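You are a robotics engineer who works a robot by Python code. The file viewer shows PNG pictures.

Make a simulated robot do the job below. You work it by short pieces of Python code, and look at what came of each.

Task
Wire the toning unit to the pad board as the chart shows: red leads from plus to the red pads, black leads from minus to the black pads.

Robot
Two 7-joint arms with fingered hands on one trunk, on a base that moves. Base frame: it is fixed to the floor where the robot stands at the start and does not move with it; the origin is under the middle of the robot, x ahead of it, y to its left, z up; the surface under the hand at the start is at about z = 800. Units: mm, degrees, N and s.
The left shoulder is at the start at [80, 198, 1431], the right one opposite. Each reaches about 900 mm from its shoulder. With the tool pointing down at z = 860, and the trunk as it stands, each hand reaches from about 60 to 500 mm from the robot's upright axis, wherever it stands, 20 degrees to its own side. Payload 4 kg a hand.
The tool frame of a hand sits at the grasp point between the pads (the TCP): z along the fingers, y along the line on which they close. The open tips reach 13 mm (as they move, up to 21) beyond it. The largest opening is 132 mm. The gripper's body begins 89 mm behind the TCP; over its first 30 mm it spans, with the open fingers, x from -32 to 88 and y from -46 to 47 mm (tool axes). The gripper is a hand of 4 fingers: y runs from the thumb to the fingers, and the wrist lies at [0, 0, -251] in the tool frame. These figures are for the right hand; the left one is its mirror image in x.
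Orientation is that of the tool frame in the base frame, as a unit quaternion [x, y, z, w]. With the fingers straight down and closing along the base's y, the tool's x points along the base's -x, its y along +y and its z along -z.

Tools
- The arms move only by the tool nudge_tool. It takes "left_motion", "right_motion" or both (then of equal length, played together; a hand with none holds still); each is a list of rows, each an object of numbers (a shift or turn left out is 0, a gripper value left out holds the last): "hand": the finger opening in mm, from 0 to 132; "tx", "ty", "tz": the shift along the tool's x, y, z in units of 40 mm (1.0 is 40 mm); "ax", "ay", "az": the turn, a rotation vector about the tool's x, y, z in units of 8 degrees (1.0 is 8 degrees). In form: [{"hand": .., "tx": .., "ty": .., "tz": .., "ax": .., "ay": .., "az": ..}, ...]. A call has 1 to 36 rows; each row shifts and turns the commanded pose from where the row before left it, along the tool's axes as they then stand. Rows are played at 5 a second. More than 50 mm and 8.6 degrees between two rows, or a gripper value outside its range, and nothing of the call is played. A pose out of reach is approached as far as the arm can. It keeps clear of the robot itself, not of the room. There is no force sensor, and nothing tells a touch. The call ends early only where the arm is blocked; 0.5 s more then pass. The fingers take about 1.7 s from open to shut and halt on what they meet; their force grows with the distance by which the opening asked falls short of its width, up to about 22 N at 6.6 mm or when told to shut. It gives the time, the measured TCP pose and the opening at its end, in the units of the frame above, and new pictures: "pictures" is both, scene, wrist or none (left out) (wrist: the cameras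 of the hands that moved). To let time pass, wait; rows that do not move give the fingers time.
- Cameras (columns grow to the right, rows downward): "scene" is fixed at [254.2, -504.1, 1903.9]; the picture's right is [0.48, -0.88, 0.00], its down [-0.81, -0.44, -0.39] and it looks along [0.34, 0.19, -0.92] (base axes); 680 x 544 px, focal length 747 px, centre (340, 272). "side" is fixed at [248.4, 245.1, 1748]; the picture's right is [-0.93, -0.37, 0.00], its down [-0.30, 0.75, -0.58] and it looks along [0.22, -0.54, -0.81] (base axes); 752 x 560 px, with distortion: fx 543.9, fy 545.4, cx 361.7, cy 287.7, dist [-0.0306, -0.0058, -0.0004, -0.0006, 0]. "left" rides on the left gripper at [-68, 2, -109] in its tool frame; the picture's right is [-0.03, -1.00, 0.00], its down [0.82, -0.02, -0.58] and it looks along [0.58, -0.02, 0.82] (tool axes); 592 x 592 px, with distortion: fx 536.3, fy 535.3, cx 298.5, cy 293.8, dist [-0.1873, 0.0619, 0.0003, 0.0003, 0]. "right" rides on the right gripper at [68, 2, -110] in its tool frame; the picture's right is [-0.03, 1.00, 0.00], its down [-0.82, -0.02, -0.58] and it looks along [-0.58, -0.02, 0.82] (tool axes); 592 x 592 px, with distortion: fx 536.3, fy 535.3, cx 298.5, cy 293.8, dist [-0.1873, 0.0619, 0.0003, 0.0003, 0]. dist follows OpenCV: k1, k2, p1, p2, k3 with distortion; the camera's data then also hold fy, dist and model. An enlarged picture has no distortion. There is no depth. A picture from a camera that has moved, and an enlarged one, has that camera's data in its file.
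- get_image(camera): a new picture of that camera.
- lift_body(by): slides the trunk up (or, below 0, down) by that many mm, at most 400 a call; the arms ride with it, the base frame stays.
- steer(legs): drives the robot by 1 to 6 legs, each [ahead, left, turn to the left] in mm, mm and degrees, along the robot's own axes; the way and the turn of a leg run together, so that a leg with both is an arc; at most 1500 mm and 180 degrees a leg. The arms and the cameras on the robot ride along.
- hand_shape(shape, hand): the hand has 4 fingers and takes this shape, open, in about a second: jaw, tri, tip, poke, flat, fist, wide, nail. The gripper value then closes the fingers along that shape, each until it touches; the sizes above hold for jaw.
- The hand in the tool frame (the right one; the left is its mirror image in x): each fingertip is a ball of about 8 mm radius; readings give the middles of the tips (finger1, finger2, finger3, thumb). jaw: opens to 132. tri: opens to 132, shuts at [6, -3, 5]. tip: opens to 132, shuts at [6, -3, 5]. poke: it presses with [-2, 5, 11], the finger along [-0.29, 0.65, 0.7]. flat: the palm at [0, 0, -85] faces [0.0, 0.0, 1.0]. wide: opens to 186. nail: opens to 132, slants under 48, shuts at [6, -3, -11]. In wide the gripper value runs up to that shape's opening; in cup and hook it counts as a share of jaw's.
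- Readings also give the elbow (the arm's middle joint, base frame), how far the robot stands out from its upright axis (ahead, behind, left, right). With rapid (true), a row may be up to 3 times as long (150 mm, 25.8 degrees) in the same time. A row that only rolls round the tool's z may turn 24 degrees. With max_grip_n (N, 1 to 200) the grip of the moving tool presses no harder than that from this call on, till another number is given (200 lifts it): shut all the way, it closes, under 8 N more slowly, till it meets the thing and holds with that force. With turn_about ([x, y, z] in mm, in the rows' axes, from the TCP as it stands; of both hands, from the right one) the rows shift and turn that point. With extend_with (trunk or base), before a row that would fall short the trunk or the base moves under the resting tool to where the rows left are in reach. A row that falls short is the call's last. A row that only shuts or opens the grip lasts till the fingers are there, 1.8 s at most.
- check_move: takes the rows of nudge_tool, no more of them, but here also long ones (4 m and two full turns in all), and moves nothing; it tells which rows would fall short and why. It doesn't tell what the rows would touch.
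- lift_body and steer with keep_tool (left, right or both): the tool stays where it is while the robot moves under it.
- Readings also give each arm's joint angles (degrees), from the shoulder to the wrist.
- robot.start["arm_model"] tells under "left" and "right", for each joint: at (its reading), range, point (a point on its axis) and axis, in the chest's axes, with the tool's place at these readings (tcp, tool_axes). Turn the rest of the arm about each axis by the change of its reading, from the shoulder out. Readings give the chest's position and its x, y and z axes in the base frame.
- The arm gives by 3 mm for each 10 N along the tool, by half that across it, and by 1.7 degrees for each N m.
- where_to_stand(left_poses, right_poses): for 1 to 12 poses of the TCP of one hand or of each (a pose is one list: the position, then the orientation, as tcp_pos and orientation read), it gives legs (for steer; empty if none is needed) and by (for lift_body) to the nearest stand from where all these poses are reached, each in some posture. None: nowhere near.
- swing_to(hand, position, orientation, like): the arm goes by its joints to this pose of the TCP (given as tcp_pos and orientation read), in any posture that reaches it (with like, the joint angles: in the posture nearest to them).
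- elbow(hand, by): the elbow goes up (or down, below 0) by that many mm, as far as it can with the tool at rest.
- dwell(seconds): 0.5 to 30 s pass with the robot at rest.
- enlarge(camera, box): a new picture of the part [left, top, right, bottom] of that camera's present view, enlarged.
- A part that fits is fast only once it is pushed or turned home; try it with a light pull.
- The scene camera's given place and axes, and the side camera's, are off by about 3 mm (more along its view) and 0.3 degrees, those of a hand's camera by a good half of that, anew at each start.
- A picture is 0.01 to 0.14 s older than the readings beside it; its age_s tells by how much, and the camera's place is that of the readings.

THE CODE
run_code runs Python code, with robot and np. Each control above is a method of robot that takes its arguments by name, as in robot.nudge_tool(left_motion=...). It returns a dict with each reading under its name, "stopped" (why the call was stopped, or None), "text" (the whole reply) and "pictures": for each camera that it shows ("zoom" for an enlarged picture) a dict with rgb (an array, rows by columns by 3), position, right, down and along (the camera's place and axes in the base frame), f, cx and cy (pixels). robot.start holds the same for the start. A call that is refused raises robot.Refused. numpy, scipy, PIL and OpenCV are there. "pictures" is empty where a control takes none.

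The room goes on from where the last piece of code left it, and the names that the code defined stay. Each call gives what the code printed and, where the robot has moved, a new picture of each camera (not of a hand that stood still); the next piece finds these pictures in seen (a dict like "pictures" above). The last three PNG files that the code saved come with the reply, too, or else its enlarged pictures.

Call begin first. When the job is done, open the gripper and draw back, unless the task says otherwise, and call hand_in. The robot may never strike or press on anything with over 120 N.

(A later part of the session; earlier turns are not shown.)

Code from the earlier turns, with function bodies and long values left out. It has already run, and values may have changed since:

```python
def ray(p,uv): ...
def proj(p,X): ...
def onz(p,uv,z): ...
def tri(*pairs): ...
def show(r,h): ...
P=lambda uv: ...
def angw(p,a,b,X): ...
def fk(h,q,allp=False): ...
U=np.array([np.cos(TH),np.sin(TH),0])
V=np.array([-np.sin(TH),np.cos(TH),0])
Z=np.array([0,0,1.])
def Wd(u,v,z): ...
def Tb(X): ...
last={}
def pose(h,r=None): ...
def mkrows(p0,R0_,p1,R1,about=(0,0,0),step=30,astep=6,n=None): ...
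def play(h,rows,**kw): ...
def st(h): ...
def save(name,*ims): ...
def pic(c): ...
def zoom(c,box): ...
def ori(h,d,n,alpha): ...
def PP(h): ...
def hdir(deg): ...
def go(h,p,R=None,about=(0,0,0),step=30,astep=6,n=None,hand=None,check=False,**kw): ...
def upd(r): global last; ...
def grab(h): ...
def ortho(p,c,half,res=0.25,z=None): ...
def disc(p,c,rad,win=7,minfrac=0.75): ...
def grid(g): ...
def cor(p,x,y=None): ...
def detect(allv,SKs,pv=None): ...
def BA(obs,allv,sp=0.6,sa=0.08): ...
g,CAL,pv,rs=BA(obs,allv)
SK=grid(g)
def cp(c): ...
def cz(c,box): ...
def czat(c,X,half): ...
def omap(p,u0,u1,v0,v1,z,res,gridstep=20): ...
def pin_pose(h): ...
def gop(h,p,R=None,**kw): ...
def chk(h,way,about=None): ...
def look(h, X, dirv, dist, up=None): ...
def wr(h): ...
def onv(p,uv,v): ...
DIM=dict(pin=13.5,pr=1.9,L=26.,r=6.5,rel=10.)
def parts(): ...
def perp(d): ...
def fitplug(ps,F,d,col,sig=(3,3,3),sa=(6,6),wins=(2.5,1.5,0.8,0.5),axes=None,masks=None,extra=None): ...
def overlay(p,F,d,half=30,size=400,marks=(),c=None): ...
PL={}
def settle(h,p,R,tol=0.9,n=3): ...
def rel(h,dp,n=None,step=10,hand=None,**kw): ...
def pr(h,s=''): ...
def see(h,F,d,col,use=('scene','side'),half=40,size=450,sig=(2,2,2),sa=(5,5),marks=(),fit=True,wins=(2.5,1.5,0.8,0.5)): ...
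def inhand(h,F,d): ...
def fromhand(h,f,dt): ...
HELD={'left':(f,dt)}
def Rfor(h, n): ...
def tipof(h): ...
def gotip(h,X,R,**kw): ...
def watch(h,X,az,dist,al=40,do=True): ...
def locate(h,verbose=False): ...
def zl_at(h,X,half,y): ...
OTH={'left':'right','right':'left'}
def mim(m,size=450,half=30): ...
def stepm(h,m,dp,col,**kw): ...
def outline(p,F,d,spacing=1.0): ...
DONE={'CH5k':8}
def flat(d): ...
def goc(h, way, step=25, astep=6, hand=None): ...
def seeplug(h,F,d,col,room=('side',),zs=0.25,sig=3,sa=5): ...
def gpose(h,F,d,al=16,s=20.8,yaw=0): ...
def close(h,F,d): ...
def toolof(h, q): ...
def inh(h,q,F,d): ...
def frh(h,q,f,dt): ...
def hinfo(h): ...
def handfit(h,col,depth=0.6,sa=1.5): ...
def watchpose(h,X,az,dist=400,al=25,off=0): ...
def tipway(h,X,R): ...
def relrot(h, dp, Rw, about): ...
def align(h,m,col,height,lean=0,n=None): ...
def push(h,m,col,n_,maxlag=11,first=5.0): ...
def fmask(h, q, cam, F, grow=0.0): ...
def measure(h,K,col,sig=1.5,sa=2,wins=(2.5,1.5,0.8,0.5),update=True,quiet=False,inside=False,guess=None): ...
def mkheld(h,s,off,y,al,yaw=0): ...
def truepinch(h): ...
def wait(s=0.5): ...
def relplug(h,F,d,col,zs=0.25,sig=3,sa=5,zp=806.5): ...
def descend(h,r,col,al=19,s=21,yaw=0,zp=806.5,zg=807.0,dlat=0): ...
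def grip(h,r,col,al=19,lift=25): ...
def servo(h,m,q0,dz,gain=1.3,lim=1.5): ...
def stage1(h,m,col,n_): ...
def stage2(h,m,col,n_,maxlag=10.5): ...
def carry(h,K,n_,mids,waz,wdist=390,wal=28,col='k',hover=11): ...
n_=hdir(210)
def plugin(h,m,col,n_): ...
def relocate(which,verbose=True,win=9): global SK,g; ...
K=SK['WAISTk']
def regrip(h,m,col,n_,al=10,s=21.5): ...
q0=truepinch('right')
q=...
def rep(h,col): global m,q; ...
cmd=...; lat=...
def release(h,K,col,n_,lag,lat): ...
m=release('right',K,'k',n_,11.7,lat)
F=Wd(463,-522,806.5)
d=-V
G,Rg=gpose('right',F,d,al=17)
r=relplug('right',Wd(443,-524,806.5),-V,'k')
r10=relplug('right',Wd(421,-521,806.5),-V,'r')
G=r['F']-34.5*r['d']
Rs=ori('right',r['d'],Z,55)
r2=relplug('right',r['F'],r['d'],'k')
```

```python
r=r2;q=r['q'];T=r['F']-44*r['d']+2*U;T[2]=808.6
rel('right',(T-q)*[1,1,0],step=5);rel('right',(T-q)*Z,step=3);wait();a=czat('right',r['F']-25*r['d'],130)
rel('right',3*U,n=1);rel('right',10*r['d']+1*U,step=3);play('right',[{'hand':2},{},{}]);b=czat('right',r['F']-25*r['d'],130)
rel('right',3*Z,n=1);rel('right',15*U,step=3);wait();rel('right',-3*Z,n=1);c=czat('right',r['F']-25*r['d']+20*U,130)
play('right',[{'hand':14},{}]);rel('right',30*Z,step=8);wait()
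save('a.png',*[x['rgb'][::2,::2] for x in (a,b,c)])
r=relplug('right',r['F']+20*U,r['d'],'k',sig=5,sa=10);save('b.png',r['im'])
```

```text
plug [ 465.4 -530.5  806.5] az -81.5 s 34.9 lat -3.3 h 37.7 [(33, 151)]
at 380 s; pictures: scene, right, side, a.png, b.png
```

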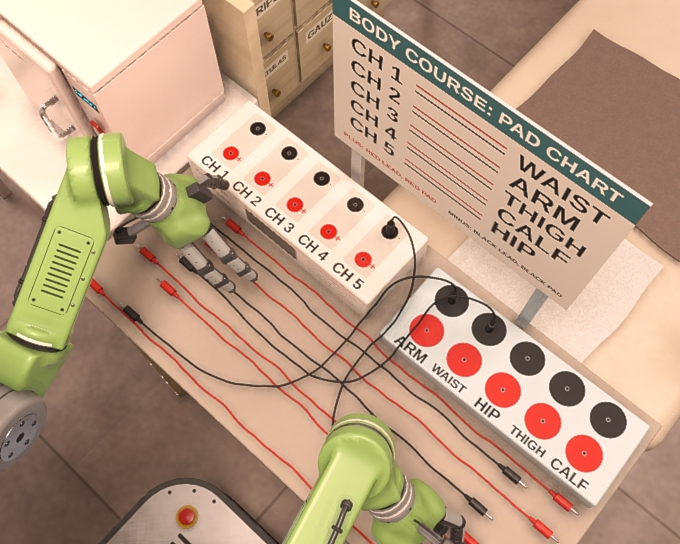

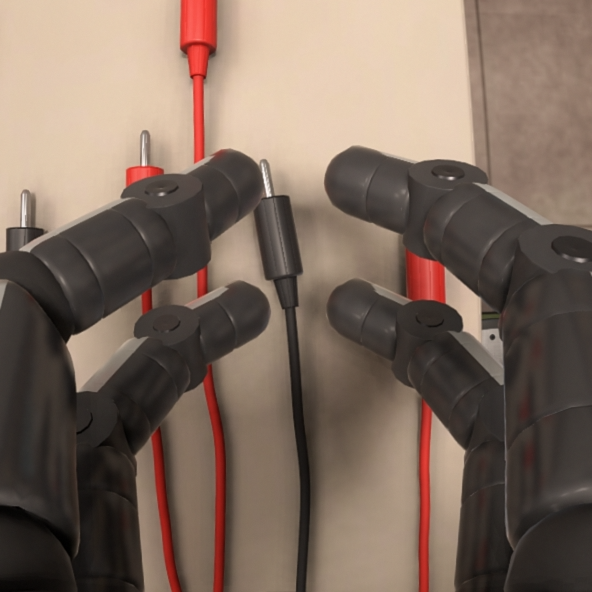

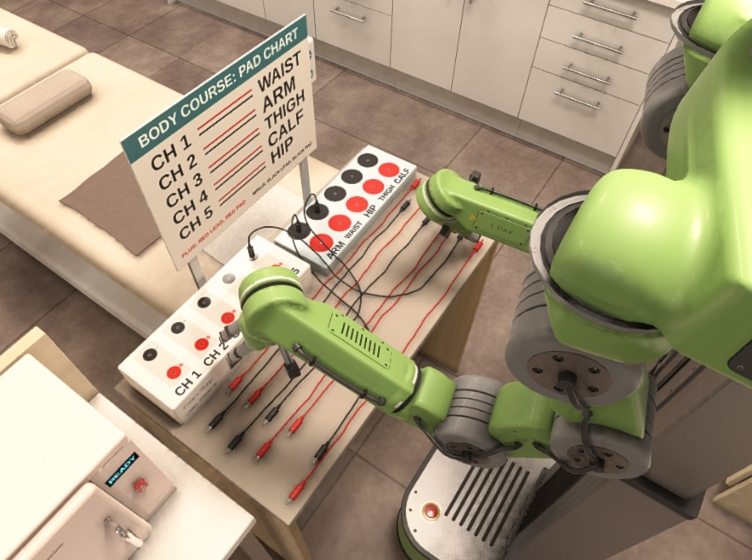

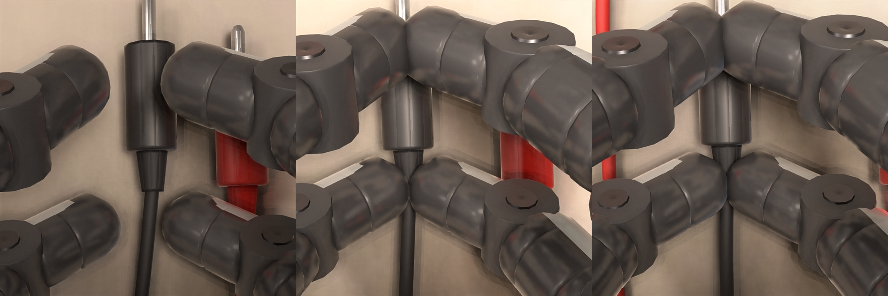

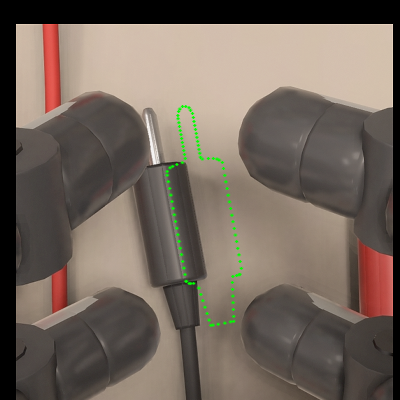

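```python
def click(p,tip,rear,z=806.7):
    a=onz(p,tip,z);b=onz(p,rear,z);d=flat(a-b);c=(a+b)/2
    return c+d*((DIM['pin']+DIM['L']+DIM['rel'])/2-DIM['pin']),d
F,d=click(cor(seen['right'],CAL['right']),(264,160),(290,306));r=relplug('right',F,d,'k')
G,Rg=gpose('right',r['F'],r['d'],al=19)
goc('right',[(G+45*Z,Rg),(G+30*Z,Rg)],hand=20);wait();r=relplug('right',r['F'],r['d'],'k')
r=descend('right',r,'k');im=grip('right',r,'k')
save('a.png',r['im'],im)
```

```text
plug [ 471.8 -530.1  806.5] az -82.0 s 35.5 lat 3.3 h 37.7 [(107, 149)]
  plug [ 470.5 -529.2  806.4] az -81.1 s 18.6 lat -1.5 h 36.0 [(133, 139)]
  plug [ 470.7 -529.3  806.4] az -81.1 s 22.5 lat -0.1 h 16.0 [(127, 137)]
  plug [ 471.2 -528.7  806.5] az -80.5 s 21.8 lat -1.0 h 10.8 [(126, 136)]
  held s 21.0 off -2.6 y -2.2 alpha 20.8 yaw -2.6 [(123, 135)]
at 392 s; pictures: scene, right, side, a.png
```

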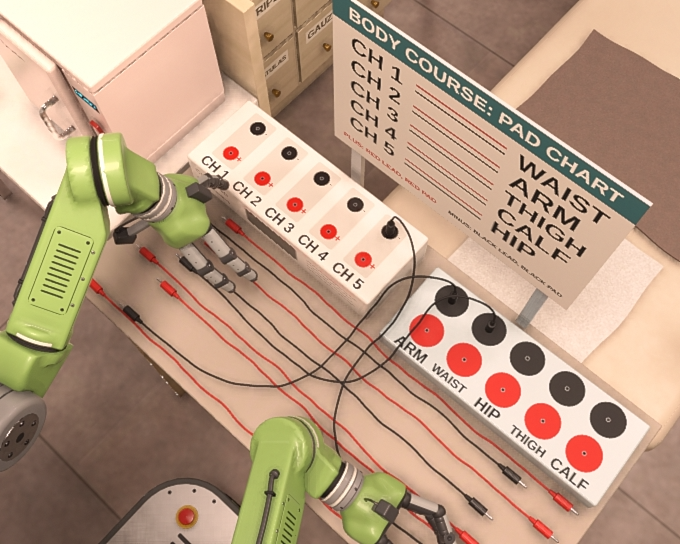

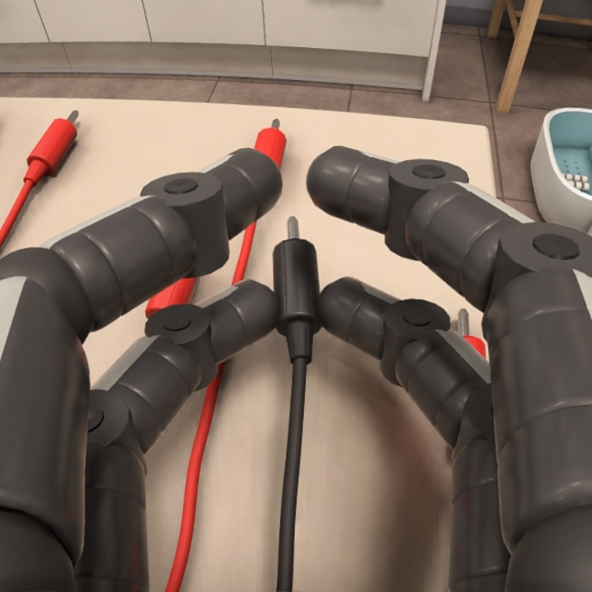

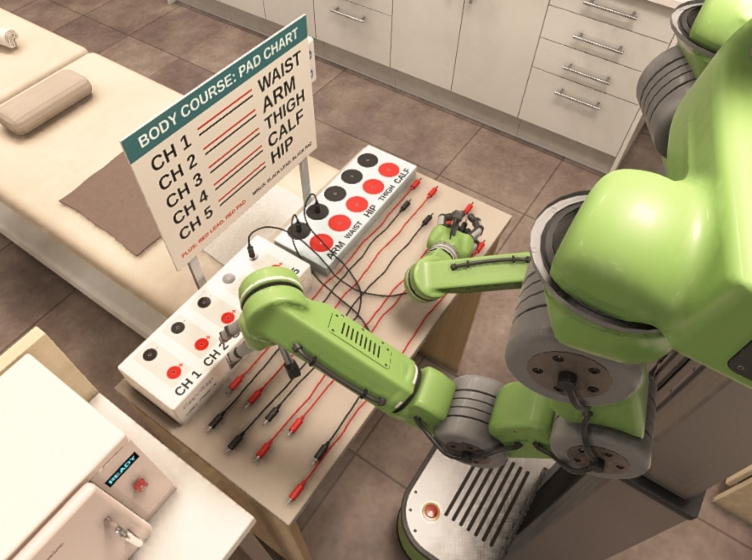

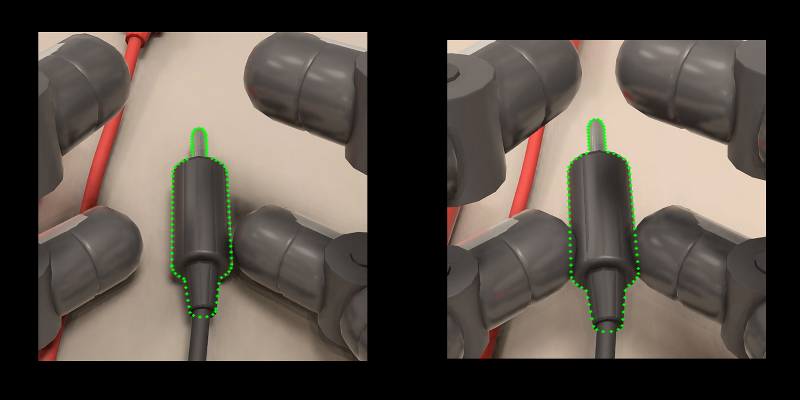

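```python
print(last['right_fingertips'])
def stage1(h,m,col,n_):
    K=m['K'];z0=m['e'][2];q0=truepinch(h)-m['e']*[1,1,0];cmd=0;lat=np.zeros(3);dl=-m['e']*[1,1,0]
    for i,dz in enumerate((z0+3,3,3,2)):
        rel(h,dl-dz*Z,step=3);cmd+=dz;wait()
        if i: lat+=dl
        q,dl=servo(h,m,q0,dz,gain=0.7,lim=0.7);depth=z0+q[2]-q0[2];lag=q[2]-q0[2]+cmd
        print('  s1 depth %.1f lag %.1f'%(depth,lag),Tb(q-q0)[:2],end=';')
        if i==1 and depth>-2.2:
            rel(h,cmd*Z-lat,step=4);raise RuntimeError('pin did not enter')
        if depth<-7.3 or lag>5.5: break
    print()
    m=measure(h,K,col,inside=True,sig=1,sa=1.5,wins=(1.5,0.8,0.5))
    rel(h,max(lag-0.7,0)*Z-lat*0.7,n=1)
    if m['e'][2]>-4.5 or depth>-5: raise RuntimeError('not deep enough')
    return m
def regrip(h,m,col,n_,al=10,s=22):
    K=m['K'];play(h,[{'hand':22},{}]);gap=m['F'][2]-K[2];T=K+(gap+s)*Z;R3=ori(h,-Z,n_,al)
    relrot(h,T-truepinch(h),R3@pose(h)[1].T,PP(h));wait()
    for i in range(2):
        e=T-truepinch(h)
        if np.linalg.norm(e)>3: raise RuntimeError('regrip off %s'%e)
        if np.linalg.norm(e)>0.7: rel(h,e,n=1);wait()
        else: break
    play(h,[{'hand':15}]);play(h,[{'hand':5},{},{}])
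    HELD[h]=mkheld(h,s,0,0,al)
    return measure(h,K,col,inside=True,guess=(m['F'],-Z),wins=(1.5,0.8,0.5))
def press(h,m,col,maxlag=11.5):
    K=m['K'];q0=truepinch(h);d0=m['e'][2];cmd=0;lat=np.zeros(3);lag=0;q=q0;stall=0
    for i in range(14):
        tl=m['d']*[1,1,0];dl=tl*20*(np.linalg.norm(tl)>np.radians(1.1))
        if np.linalg.norm(dl)>0.9: dl*=0.9/np.linalg.norm(dl)
        if np.linalg.norm(lat+dl)>2.6: dl*=0
        dz=3 if lag<3.5 else 2 if lag<6 else 1.6
        rel(h,dl-dz*Z,n=1);cmd+=dz;lat=lat+dl;wait()
        qp=q;q=truepinch(h);lag=q[2]-q0[2]+cmd
        Fg=m['F']+Z*min(0,q[2]-qp[2]);Fg[2]=max(Fg[2],K[2]);Fg[:2]=K[:2]
        m=measure(h,K,col,inside=True,guess=(Fg,-Z),quiet=True,wins=(2,1.2,0.8,0.5))
        print('  p lag %.1f hand %.1f depth %.1f'%(lag,d0+q[2]-q0[2],m['e'][2]),np.degrees(Tb(m['d'])[:2]),end=';')
        if np.linalg.norm((q-K)[:2])>4: print('  sideways');break
        if lag>maxlag-1 or (m['e'][2]<-12.2 and lag>8.3 and abs(q[2]-qp[2])<0.5): break
    print();m['lag']=lag;m['lat']=lat
    return m
def plugin(h,m,col,n_,name,lead,al=10):
    global M
    for i in range(4):
        m=align(h,m,col,2.5)
        if np.linalg.norm(m['e'][:2])<0.45 and m['e'][2]<3.6:break
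    else: raise RuntimeError('not centred')
    im=mim(m,350,25);save('a.png',im)
    M=m=stage1(h,m,col,n_)
    M=m=regrip(h,m,col,n_,al)
    M=m=press(h,m,col)
    M=m=release(h,m['K'],col,n_,m['lag'],m['lat'])
    save('a.png',im,mim(m,350,30));relocate('unit' if name.startswith('CH') else 'board')
    DONE[name]=(lead,round(m['e'][2],1))
    return m
K=SK['HIPk'];n_=hdir(210)
m=carry('right',K,n_,[(Wd(610,-490,915),Rfor('right',hdir(250)))],148)
save('a.png',mim(m,400,30))
```

```text
[[17.9, 10.7, 5.6], [-18.2, 11.7, 6.4], [-17.9, -13.2, 5.5], [17.7, -10.9, 5.8]]
  held s 20.3 off -3.0 y -1.4 alpha 22.3 yaw -1.1 [(109, 136)]
  tip [ 1.6  2.3 12.8] tilt [0.7 0.5] [(102, 138), (46, 144)] discs 3 10 | byhand [ 1.6  2.3 12.8] s 20.9 off -3.6 y -1.4 alpha 21.4 yaw -1.3
at 404 s; pictures: scene, right, left, side, a.png
```

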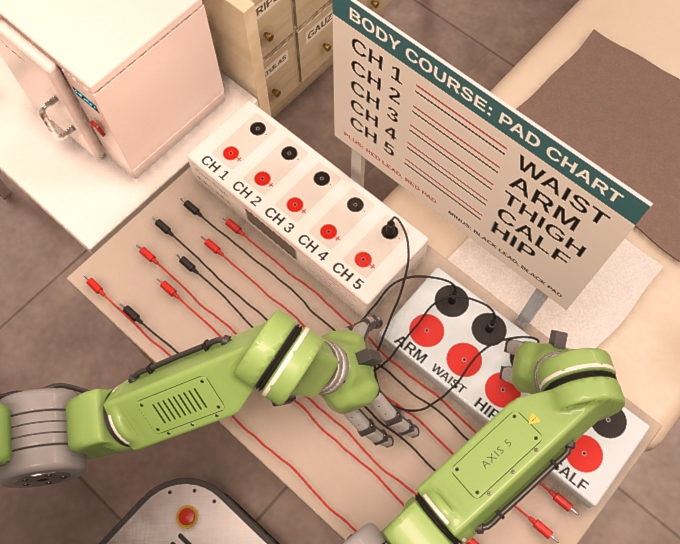

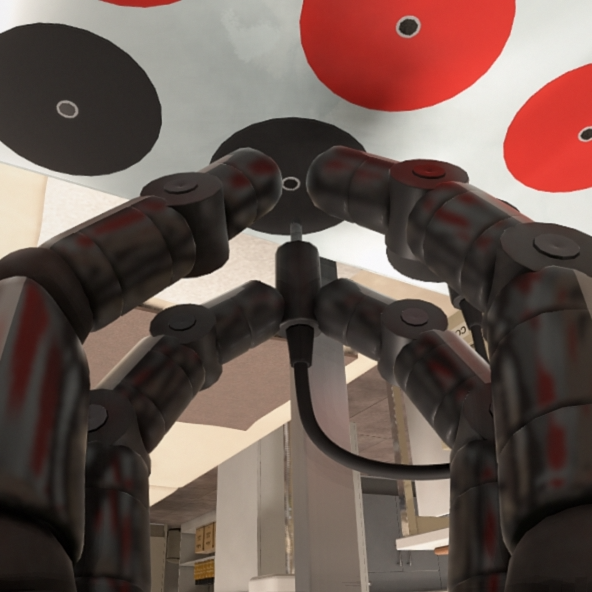

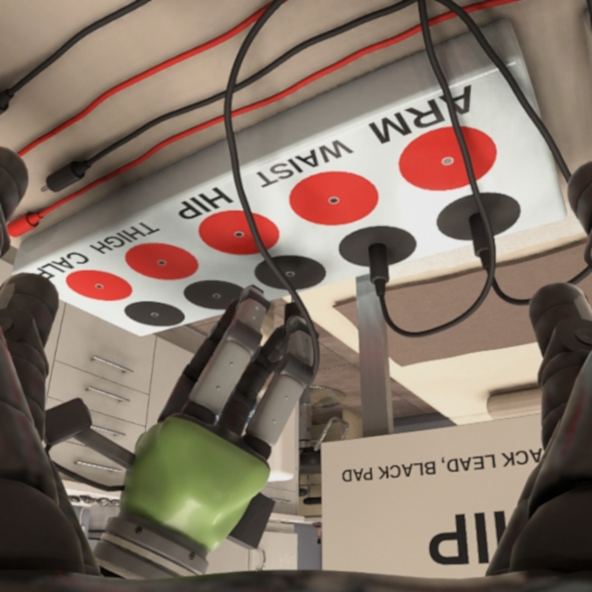

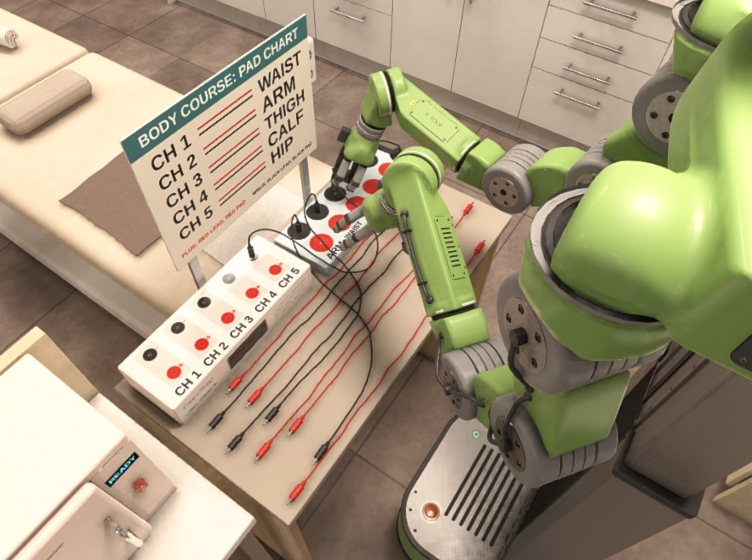

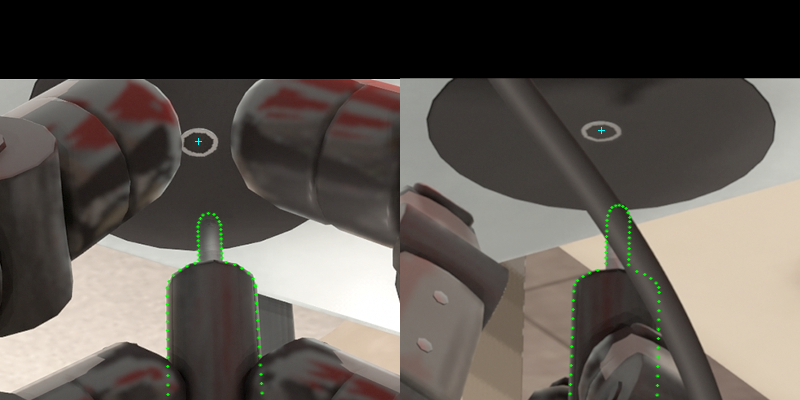

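```python
def rewatch(h,K,col,az,dist=390,al=28):
    goc(OTH[h],[watchpose(OTH[h],K+15*Z,az,dist,al=al)]);wait()
    return measure(h,K,col)
m=rewatch('right',K,'k',134,420);m=align('right',m,'k',5);save('a.png',mim(m,400,30))
```

```text
tip [ 1.5  2.5 13. ] tilt [0.7 0.7] [(102, 136), (71, 143)] discs 3 9 | byhand [ 1.5  2.5 13. ] s 20.7 off -3.5 y -1.4 alpha 21.3 yaw -1.0
  tip [ 0.  -0.8  5.3] tilt [ 0.  -0.5] [(101, 136), (65, 143)] discs 2 8 | byhand [ 0.  -0.8  5.3] s 20.7 off -3.7 y -1.4 alpha 21.5 yaw -1.1
at 409 s; pictures: scene, right, left, side, a.png
```

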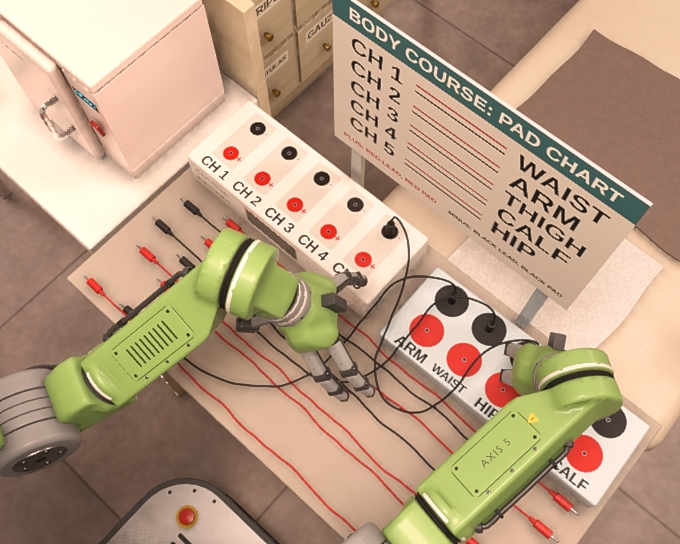

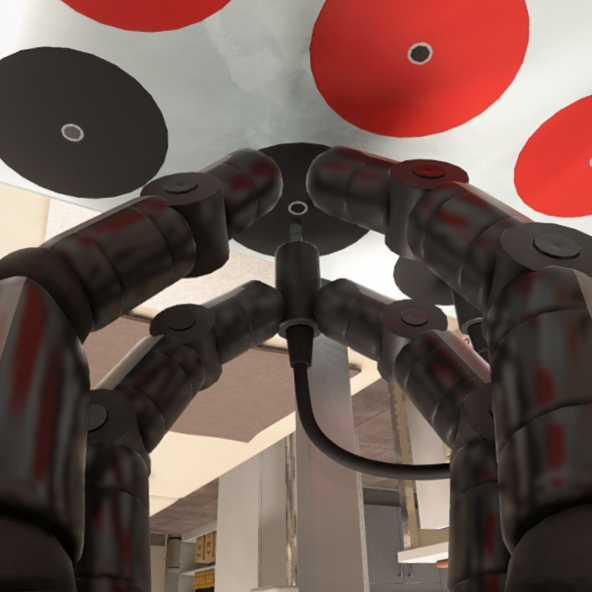

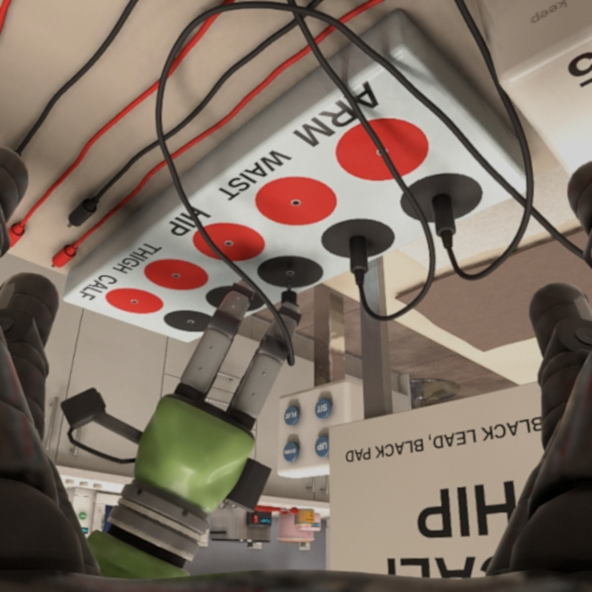

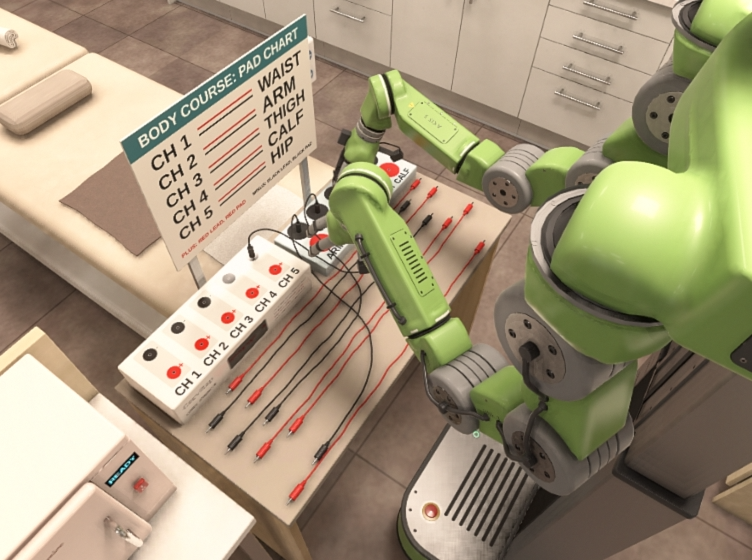

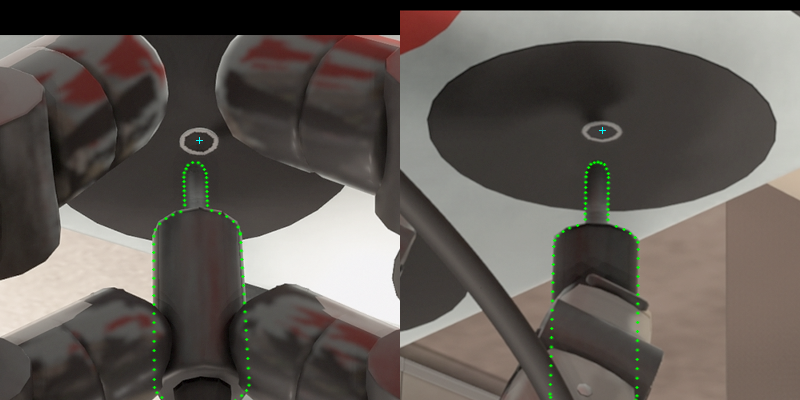

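```python
m=plugin('right',m,'k',n_,'HIPk',8)
```

```text
tip [-0.4  0.4  3.2] tilt [-0.1 -0.3] [(89, 136), (66, 143)] discs 2 9 | byhand [-0.4  0.4  3.2] s 20.6 off -3.7 y -1.3 alpha 21.4 yaw -0.8
  tip [0.1 0.6 2.3] tilt [-0.1 -0.5] [(102, 136), (69, 142)] discs 2 9 | byhand [0.1 0.6 2.3] s 20.5 off -3.6 y -1.4 alpha 21.5 yaw -1.1
  tip [-0.2  0.1  2.2] tilt [-0.1 -0.6] [(107, 136), (66, 142)] discs 2 9 | byhand [-0.2  0.1  2.2] s 20.5 off -3.7 y -1.5 alpha 21.5 yaw -1.2
  s1 depth -1.8 lag 1.2 [-0.5 -0.7];  s1 depth -4.2 lag 1.8 [ 0.4 -0.2];  s1 depth -6.5 lag 2.5 [-0.3 -0.6];  s1 depth -9.1 lag 1.9 [0.1 0.7];
  tip [ 0.  -0.1 -7.7] tilt [ 0.7 -1. ] [(73, 105), (26, 108)] discs 1 9 | byhand [ 0.4  0.8 -9. ] s 20.5 off -3.7 y -1.5 alpha 21.5 yaw -1.2
  tip [-0.2  0.  -7.5] tilt [-2.4  0.2] [(93, 100), (58, 112)] discs 2 10 | byhand [-0.3  0.2 -8.6] s 22.0 off -0.0 y 0.0 alpha 10.0 yaw 0.0
  p lag 0.7 hand -9.8 depth -7.2 [-2.9  0.4];  p lag 3.3 hand -10.2 depth -7.0 [-1.7 -0.2];  p lag 3.7 hand -12.8 depth -8.3 [-1.4  1. ];  p lag 5.0 hand -13.5 depth -8.8 [-1.8 -0.9];  p lag 5.7 hand -14.8 depth -9.2 [-0.8 -0.5];  p lag 8.2 hand -14.3 depth -9.2 [-2.6 -1.3];  p lag 5.1 hand -18.9 depth -13.9 [-1.2 -1.4];  p lag 6.9 hand -19.1 depth -13.8 [-1.2 -1.2];  p lag 8.3 hand -19.4 depth -13.8 [-1.3 -1.2];  p lag 11.6 hand -17.7 depth -12.9 [-2.1 -0.9];
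  tip [ -0.1   0.  -13.3] tilt [-0.2  0.2] [(90, 100), (88, 102)] discs 3 8 | byhand [-21.4 -10.3  -6.5] s 22.0 off -0.0 y 0.0 alpha 10.0 yaw 0.0
  board moved [-0.02, -0.01, 0.01] n 12 rms 0.02
at 443 s; pictures: scene, right, side, a.png
```

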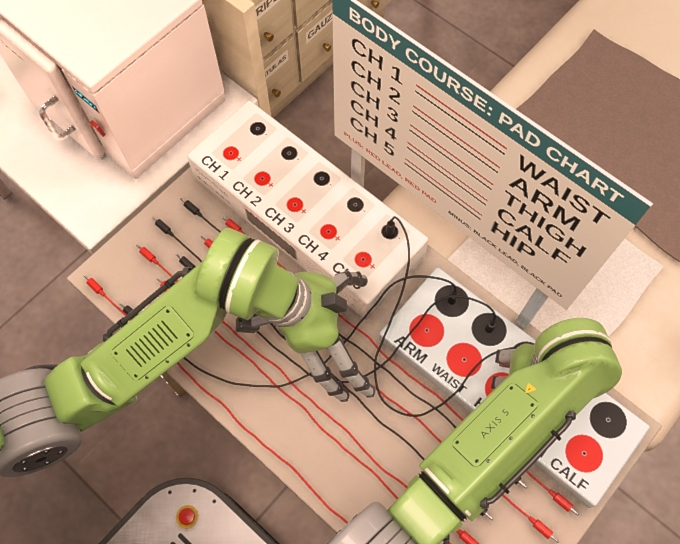

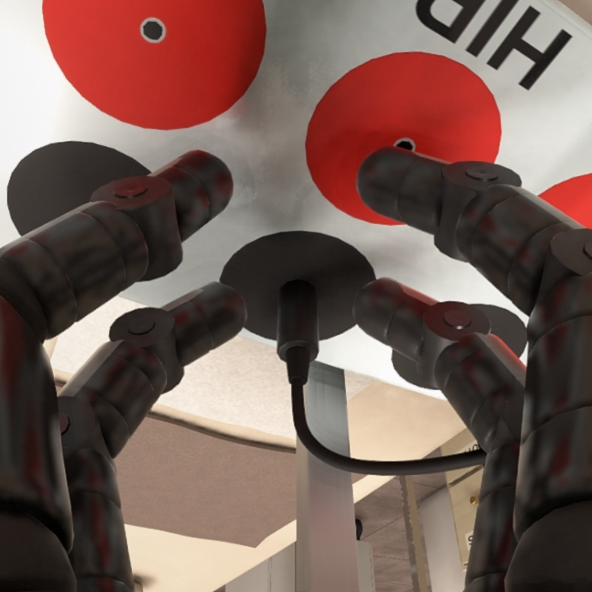

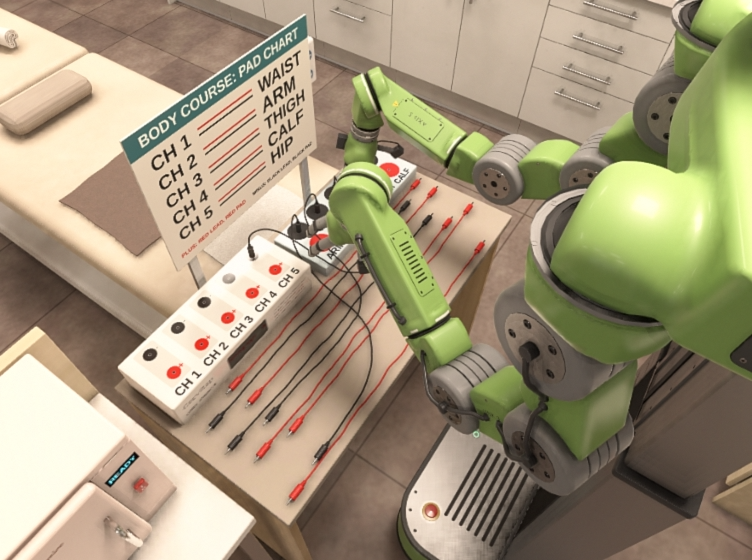

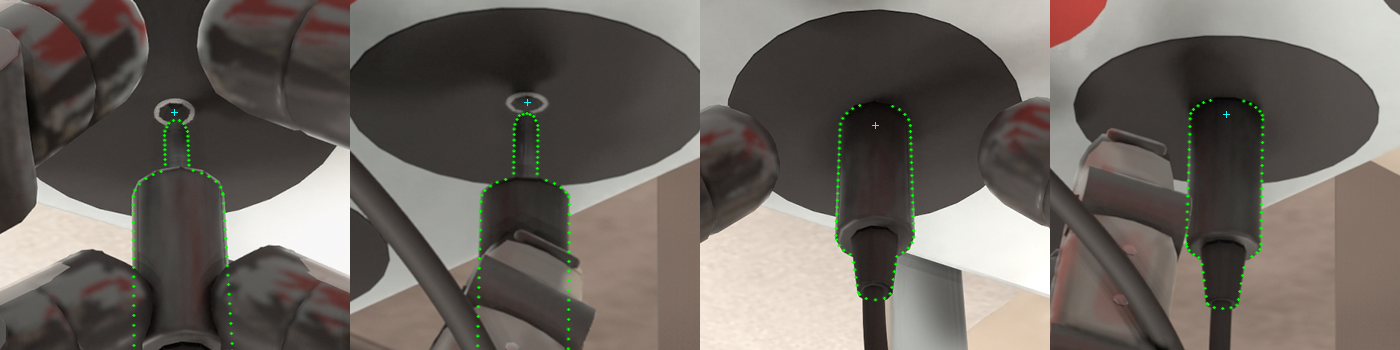

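```python
rel('right',30*n_+70*Z,step=20)
PARK={'right':(Wd(580,-520,960),ori('right',-Z,hdir(215),22)),'left':(Wd(600,-20,960),ori('left',-Z,hdir(150),22))}
goc('right',[PARK['right']])
def approach(h,F,d,col,al=19,w=21,yaw=0,s=20.8):
    G,Rg=gpose(h,F,d,al=al,yaw=yaw,s=s)
    mid=(G*[1,1,0]+960*Z-60*flat(d)+(590-Tb(G)[0])*0.6*U,ori(h,-Z,hdir(120 if h=='left' else 240),22))
    goc(h,[mid,(G+100*Z,Rg),(G+32*Z,Rg)],hand=w);wait()
    return relplug(h,F,d,col)
r=approach('left',*PL[4,'L'],'k');wr('left')
r=descend('left',r,'k');im=grip('left',r,'k');print(last['left_fingertips']);save('a.png',r['im'],im)
```

```text
plug [564.8 154.2 806.3] az 88.8 s 18.6 lat -0.1 h 37.3 [(111, 139)]
left J3 [ 156.1  -25.2 1178.6] J4 [ 282.3  -48.2 1064.4] wrist [558.8 -98.5 940.3] ax5 [-0.94, 0.17, 0.29] ax6 [-0.27, -0.2, 0.94]
  plug [565.3 155.  806.4] az 88.9 s 22.5 lat 0.1 h 17.4 [(118, 137)]
  plug [564.6 156.  806.6] az 88.9 s 19.6 lat -0.3 h 7.2 [(117, 136)]
  held s 19.8 off -2.3 y 1.0 alpha 21.4 yaw 0.1 [(113, 138)]
[[-18.7, 4.1, 1.6], [18.3, 12.2, 4.8], [17.5, -10.5, 4.8], [-18.2, -7.4, 3.0]]
at 463 s; pictures: scene, right, left, side, a.png
```

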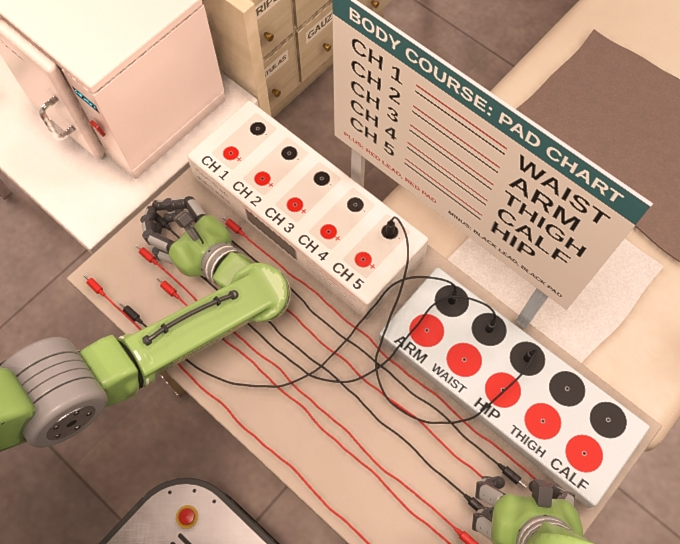

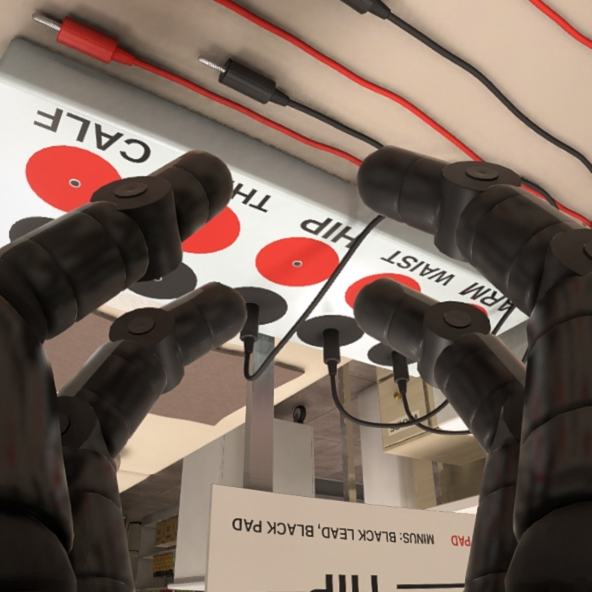

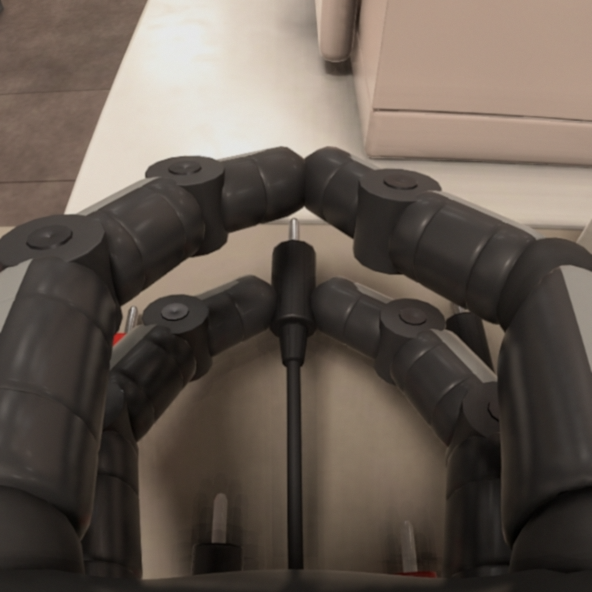

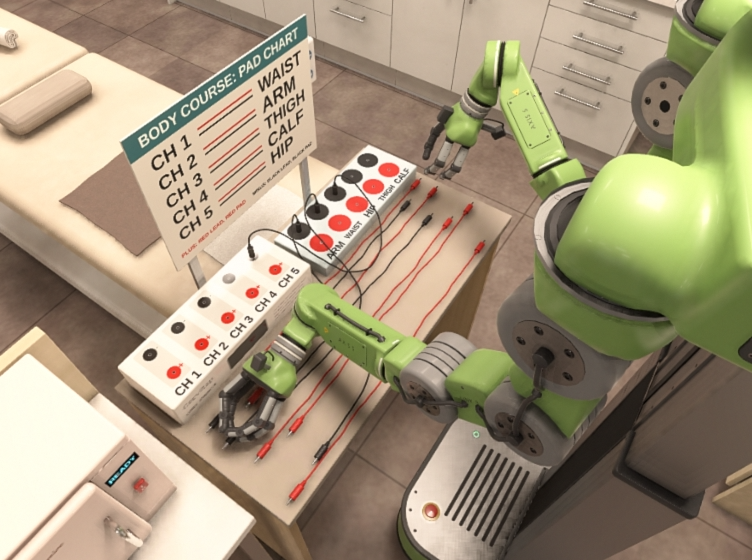

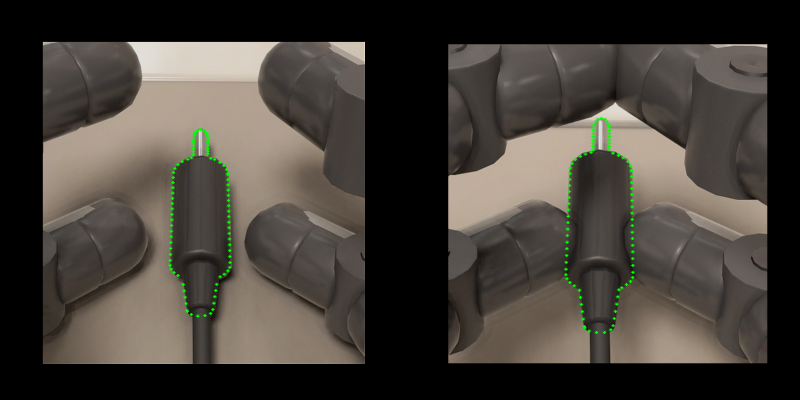

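```python
K=SK['CH4k'];n_=hdir(150)
m=carry('left',K,n_,[(Wd(610,10,945),Rfor('left',hdir(115)))],215,wdist=380,wal=28)
save('a.png',mim(m,400,30))
```

```text
held s 19.4 off -1.9 y 0.9 alpha 23.0 yaw -0.0 [(119, 138)]
  tip [ 5.4  0.7 12. ] tilt [ 2.1 -1.1] [(116, 136), (73, 143)] discs 2 11 | byhand [ 5.4  0.7 12. ] s 19.6 off -1.9 y 0.9 alpha 20.8 yaw 0.2
at 477 s; pictures: scene, right, left, side, a.png
```

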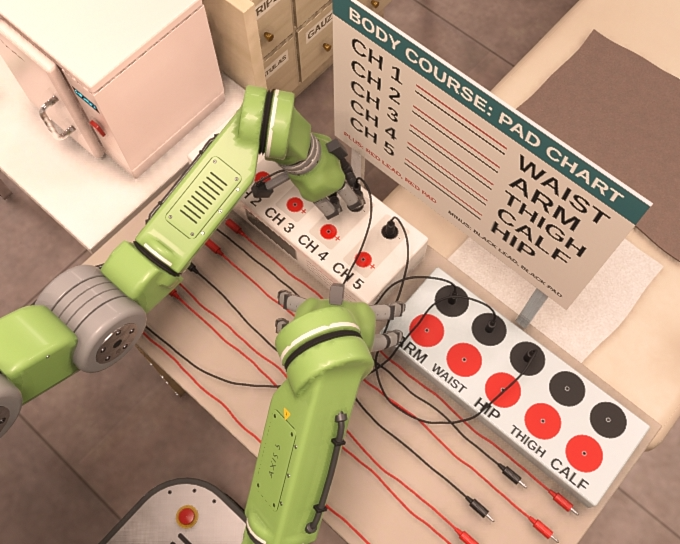

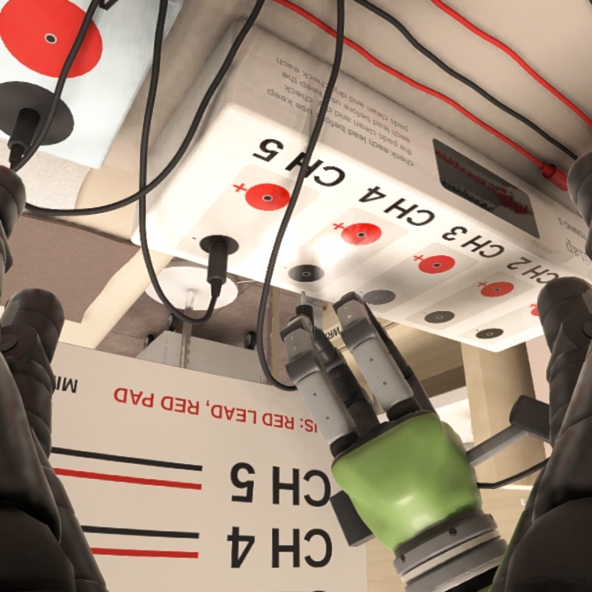

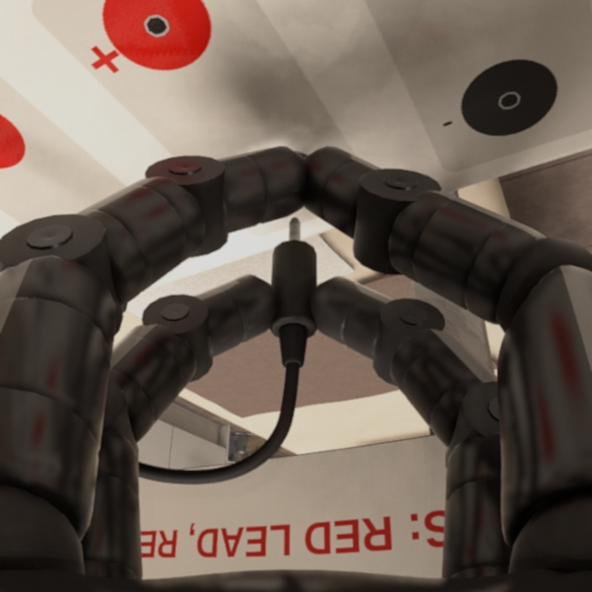

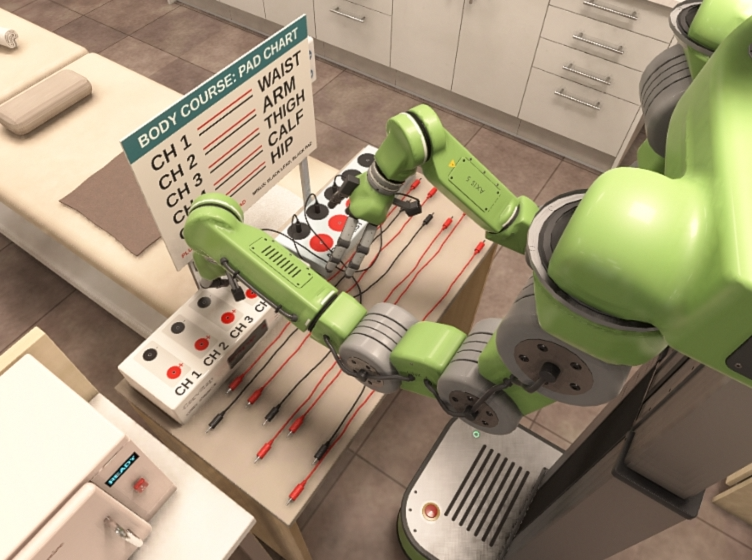

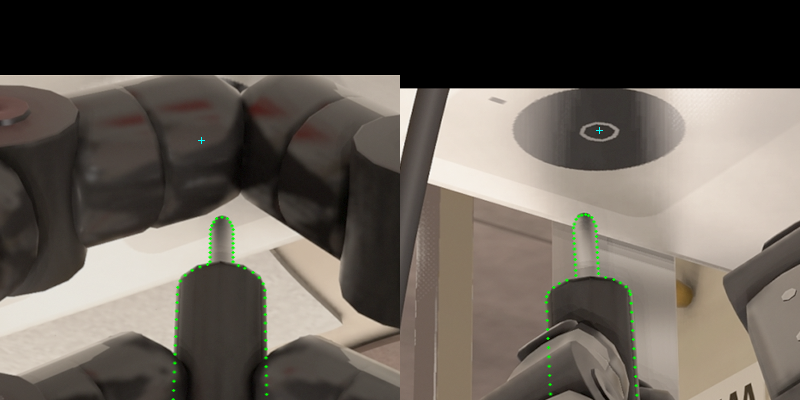

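```python
m=plugin('left',m,'k',n_,'CH4k',4,al=11)
```

```text
tip [-0.8  0.3  2.1] tilt [-0.1  0.2] [(115, 136), (73, 145)] discs 2 11 | byhand [-0.8  0.3  2.1] s 19.8 off -2.0 y 0.9 alpha 21.1 yaw 0.3
  tip [ 0.1 -0.1  2.1] tilt [-0.2  0.1] [(113, 136), (68, 144)] discs 2 11 | byhand [ 0.1 -0.1  2.1] s 19.8 off -2.1 y 0.9 alpha 21.2 yaw 0.3
  s1 depth -2.2 lag 0.8 [ 0.1 -0.2];  s1 depth -3.5 lag 2.5 [-0.4  0.1];  s1 depth -7.4 lag 1.6 [ 0.2 -0.7];
  tip [-0.1  0.1 -6.7] tilt [-0.6  1.5] [(86, 108), (40, 112)] discs 2 10 | byhand [ 0.3 -0.7 -7.3] s 19.8 off -2.1 y 0.9 alpha 21.2 yaw 0.3
  tip [-0.  -0.  -6.7] tilt [ 1.6 -0.9] [(76, 99), (79, 112)] discs 2 11 | byhand [ 0.6 -0.1 -7.1] s 22.0 off 0.0 y 0.0 alpha 11.0 yaw 0.0
  p lag 2.1 hand -7.6 depth -7.0 [-0.2 -0.1];  p lag 3.7 hand -9.0 depth -7.9 [ 0.8 -0.5];  p lag 4.8 hand -9.9 depth -8.4 [-1.3  0.1];  p lag 6.1 hand -10.6 depth -8.9 [-0.4 -0.7];  p lag 6.9 hand -11.4 depth -9.5 [-0.3 -0.4];  p lag 5.2 hand -14.7 depth -13.1 [ 0.5 -0.3];  p lag 6.7 hand -15.2 depth -13.5 [ 0.2 -1. ];  p lag 8.0 hand -15.5 depth -13.5 [-0.5 -0.8];  p lag 9.2 hand -15.9 depth -13.6 [-0.7 -0.4];
  tip [ -0.   -0.1 -13.5] tilt [ 0.2 -0.3] [(93, 100), (54, 102)] discs 3 10 | byhand [-18.9  11.1  -2.2] s 22.0 off 0.0 y 0.0 alpha 11.0 yaw 0.0
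  unit moved [-0.01, 0.01, 0.01] n 18 rms 0.02
at 503 s; pictures: scene, left, side, a.png
```

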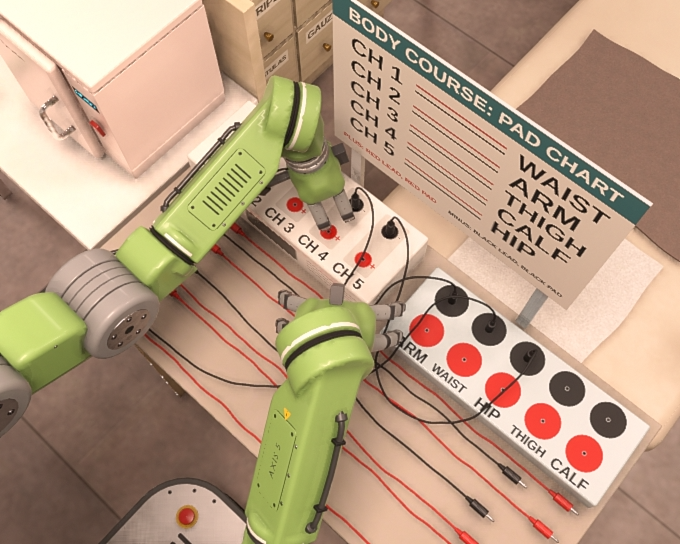

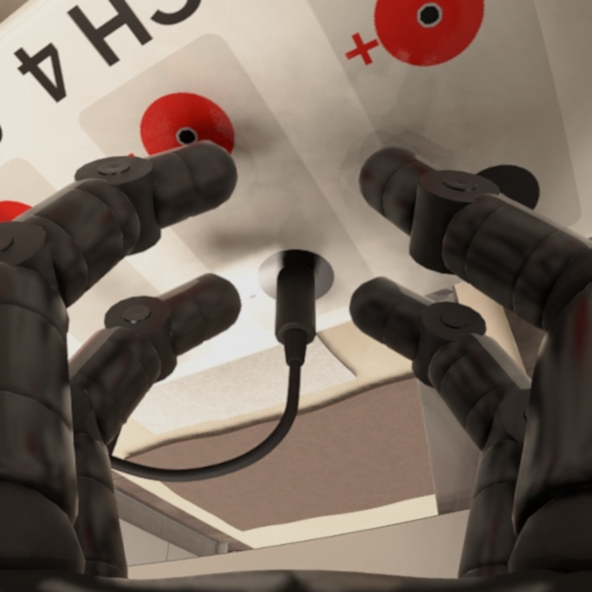

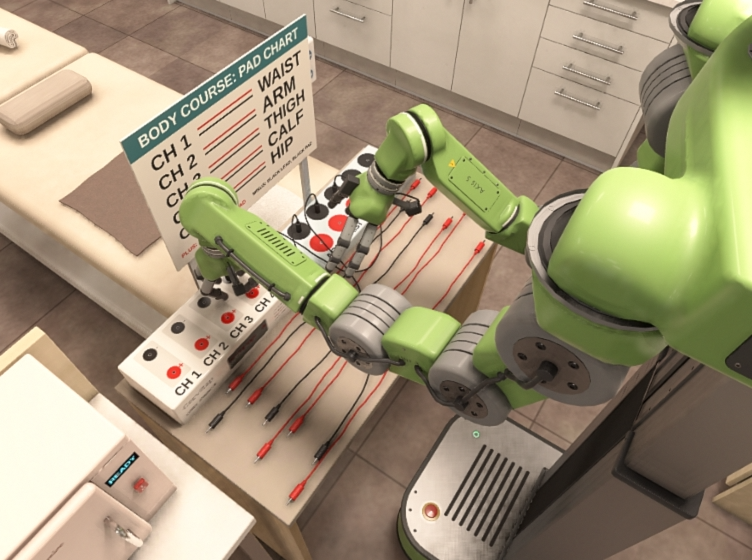

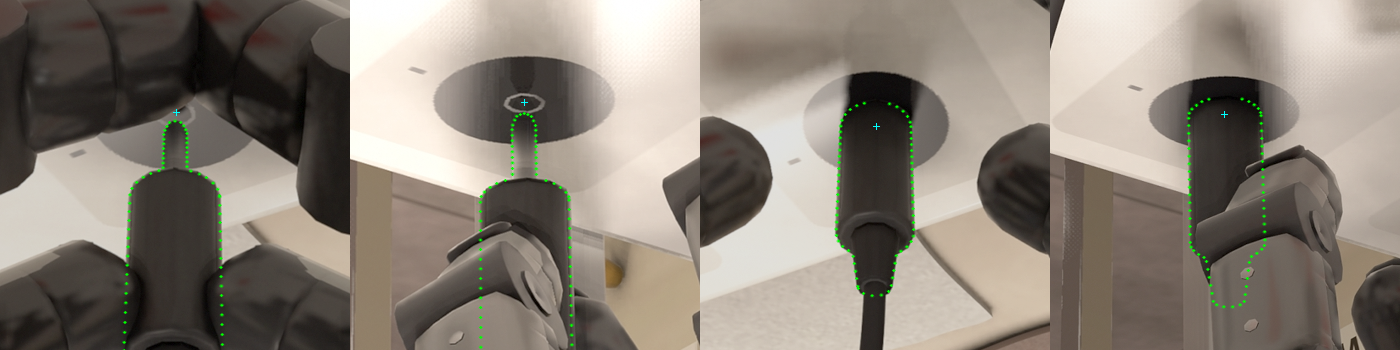

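```python
rel('left',30*n_+70*Z,step=20)
goc('left',[watchpose('left',SK['CH5k']+20*Z,140,330,al=25)],hand=132);wait()
X=SK['CH5r']+25*Z+25*V
pA=czat('scene',X,75);pB=cp('right');pC=cp('left')
save('a.png',pA)
```

```text
at 506 s; pictures: scene, left, side, a.png
```

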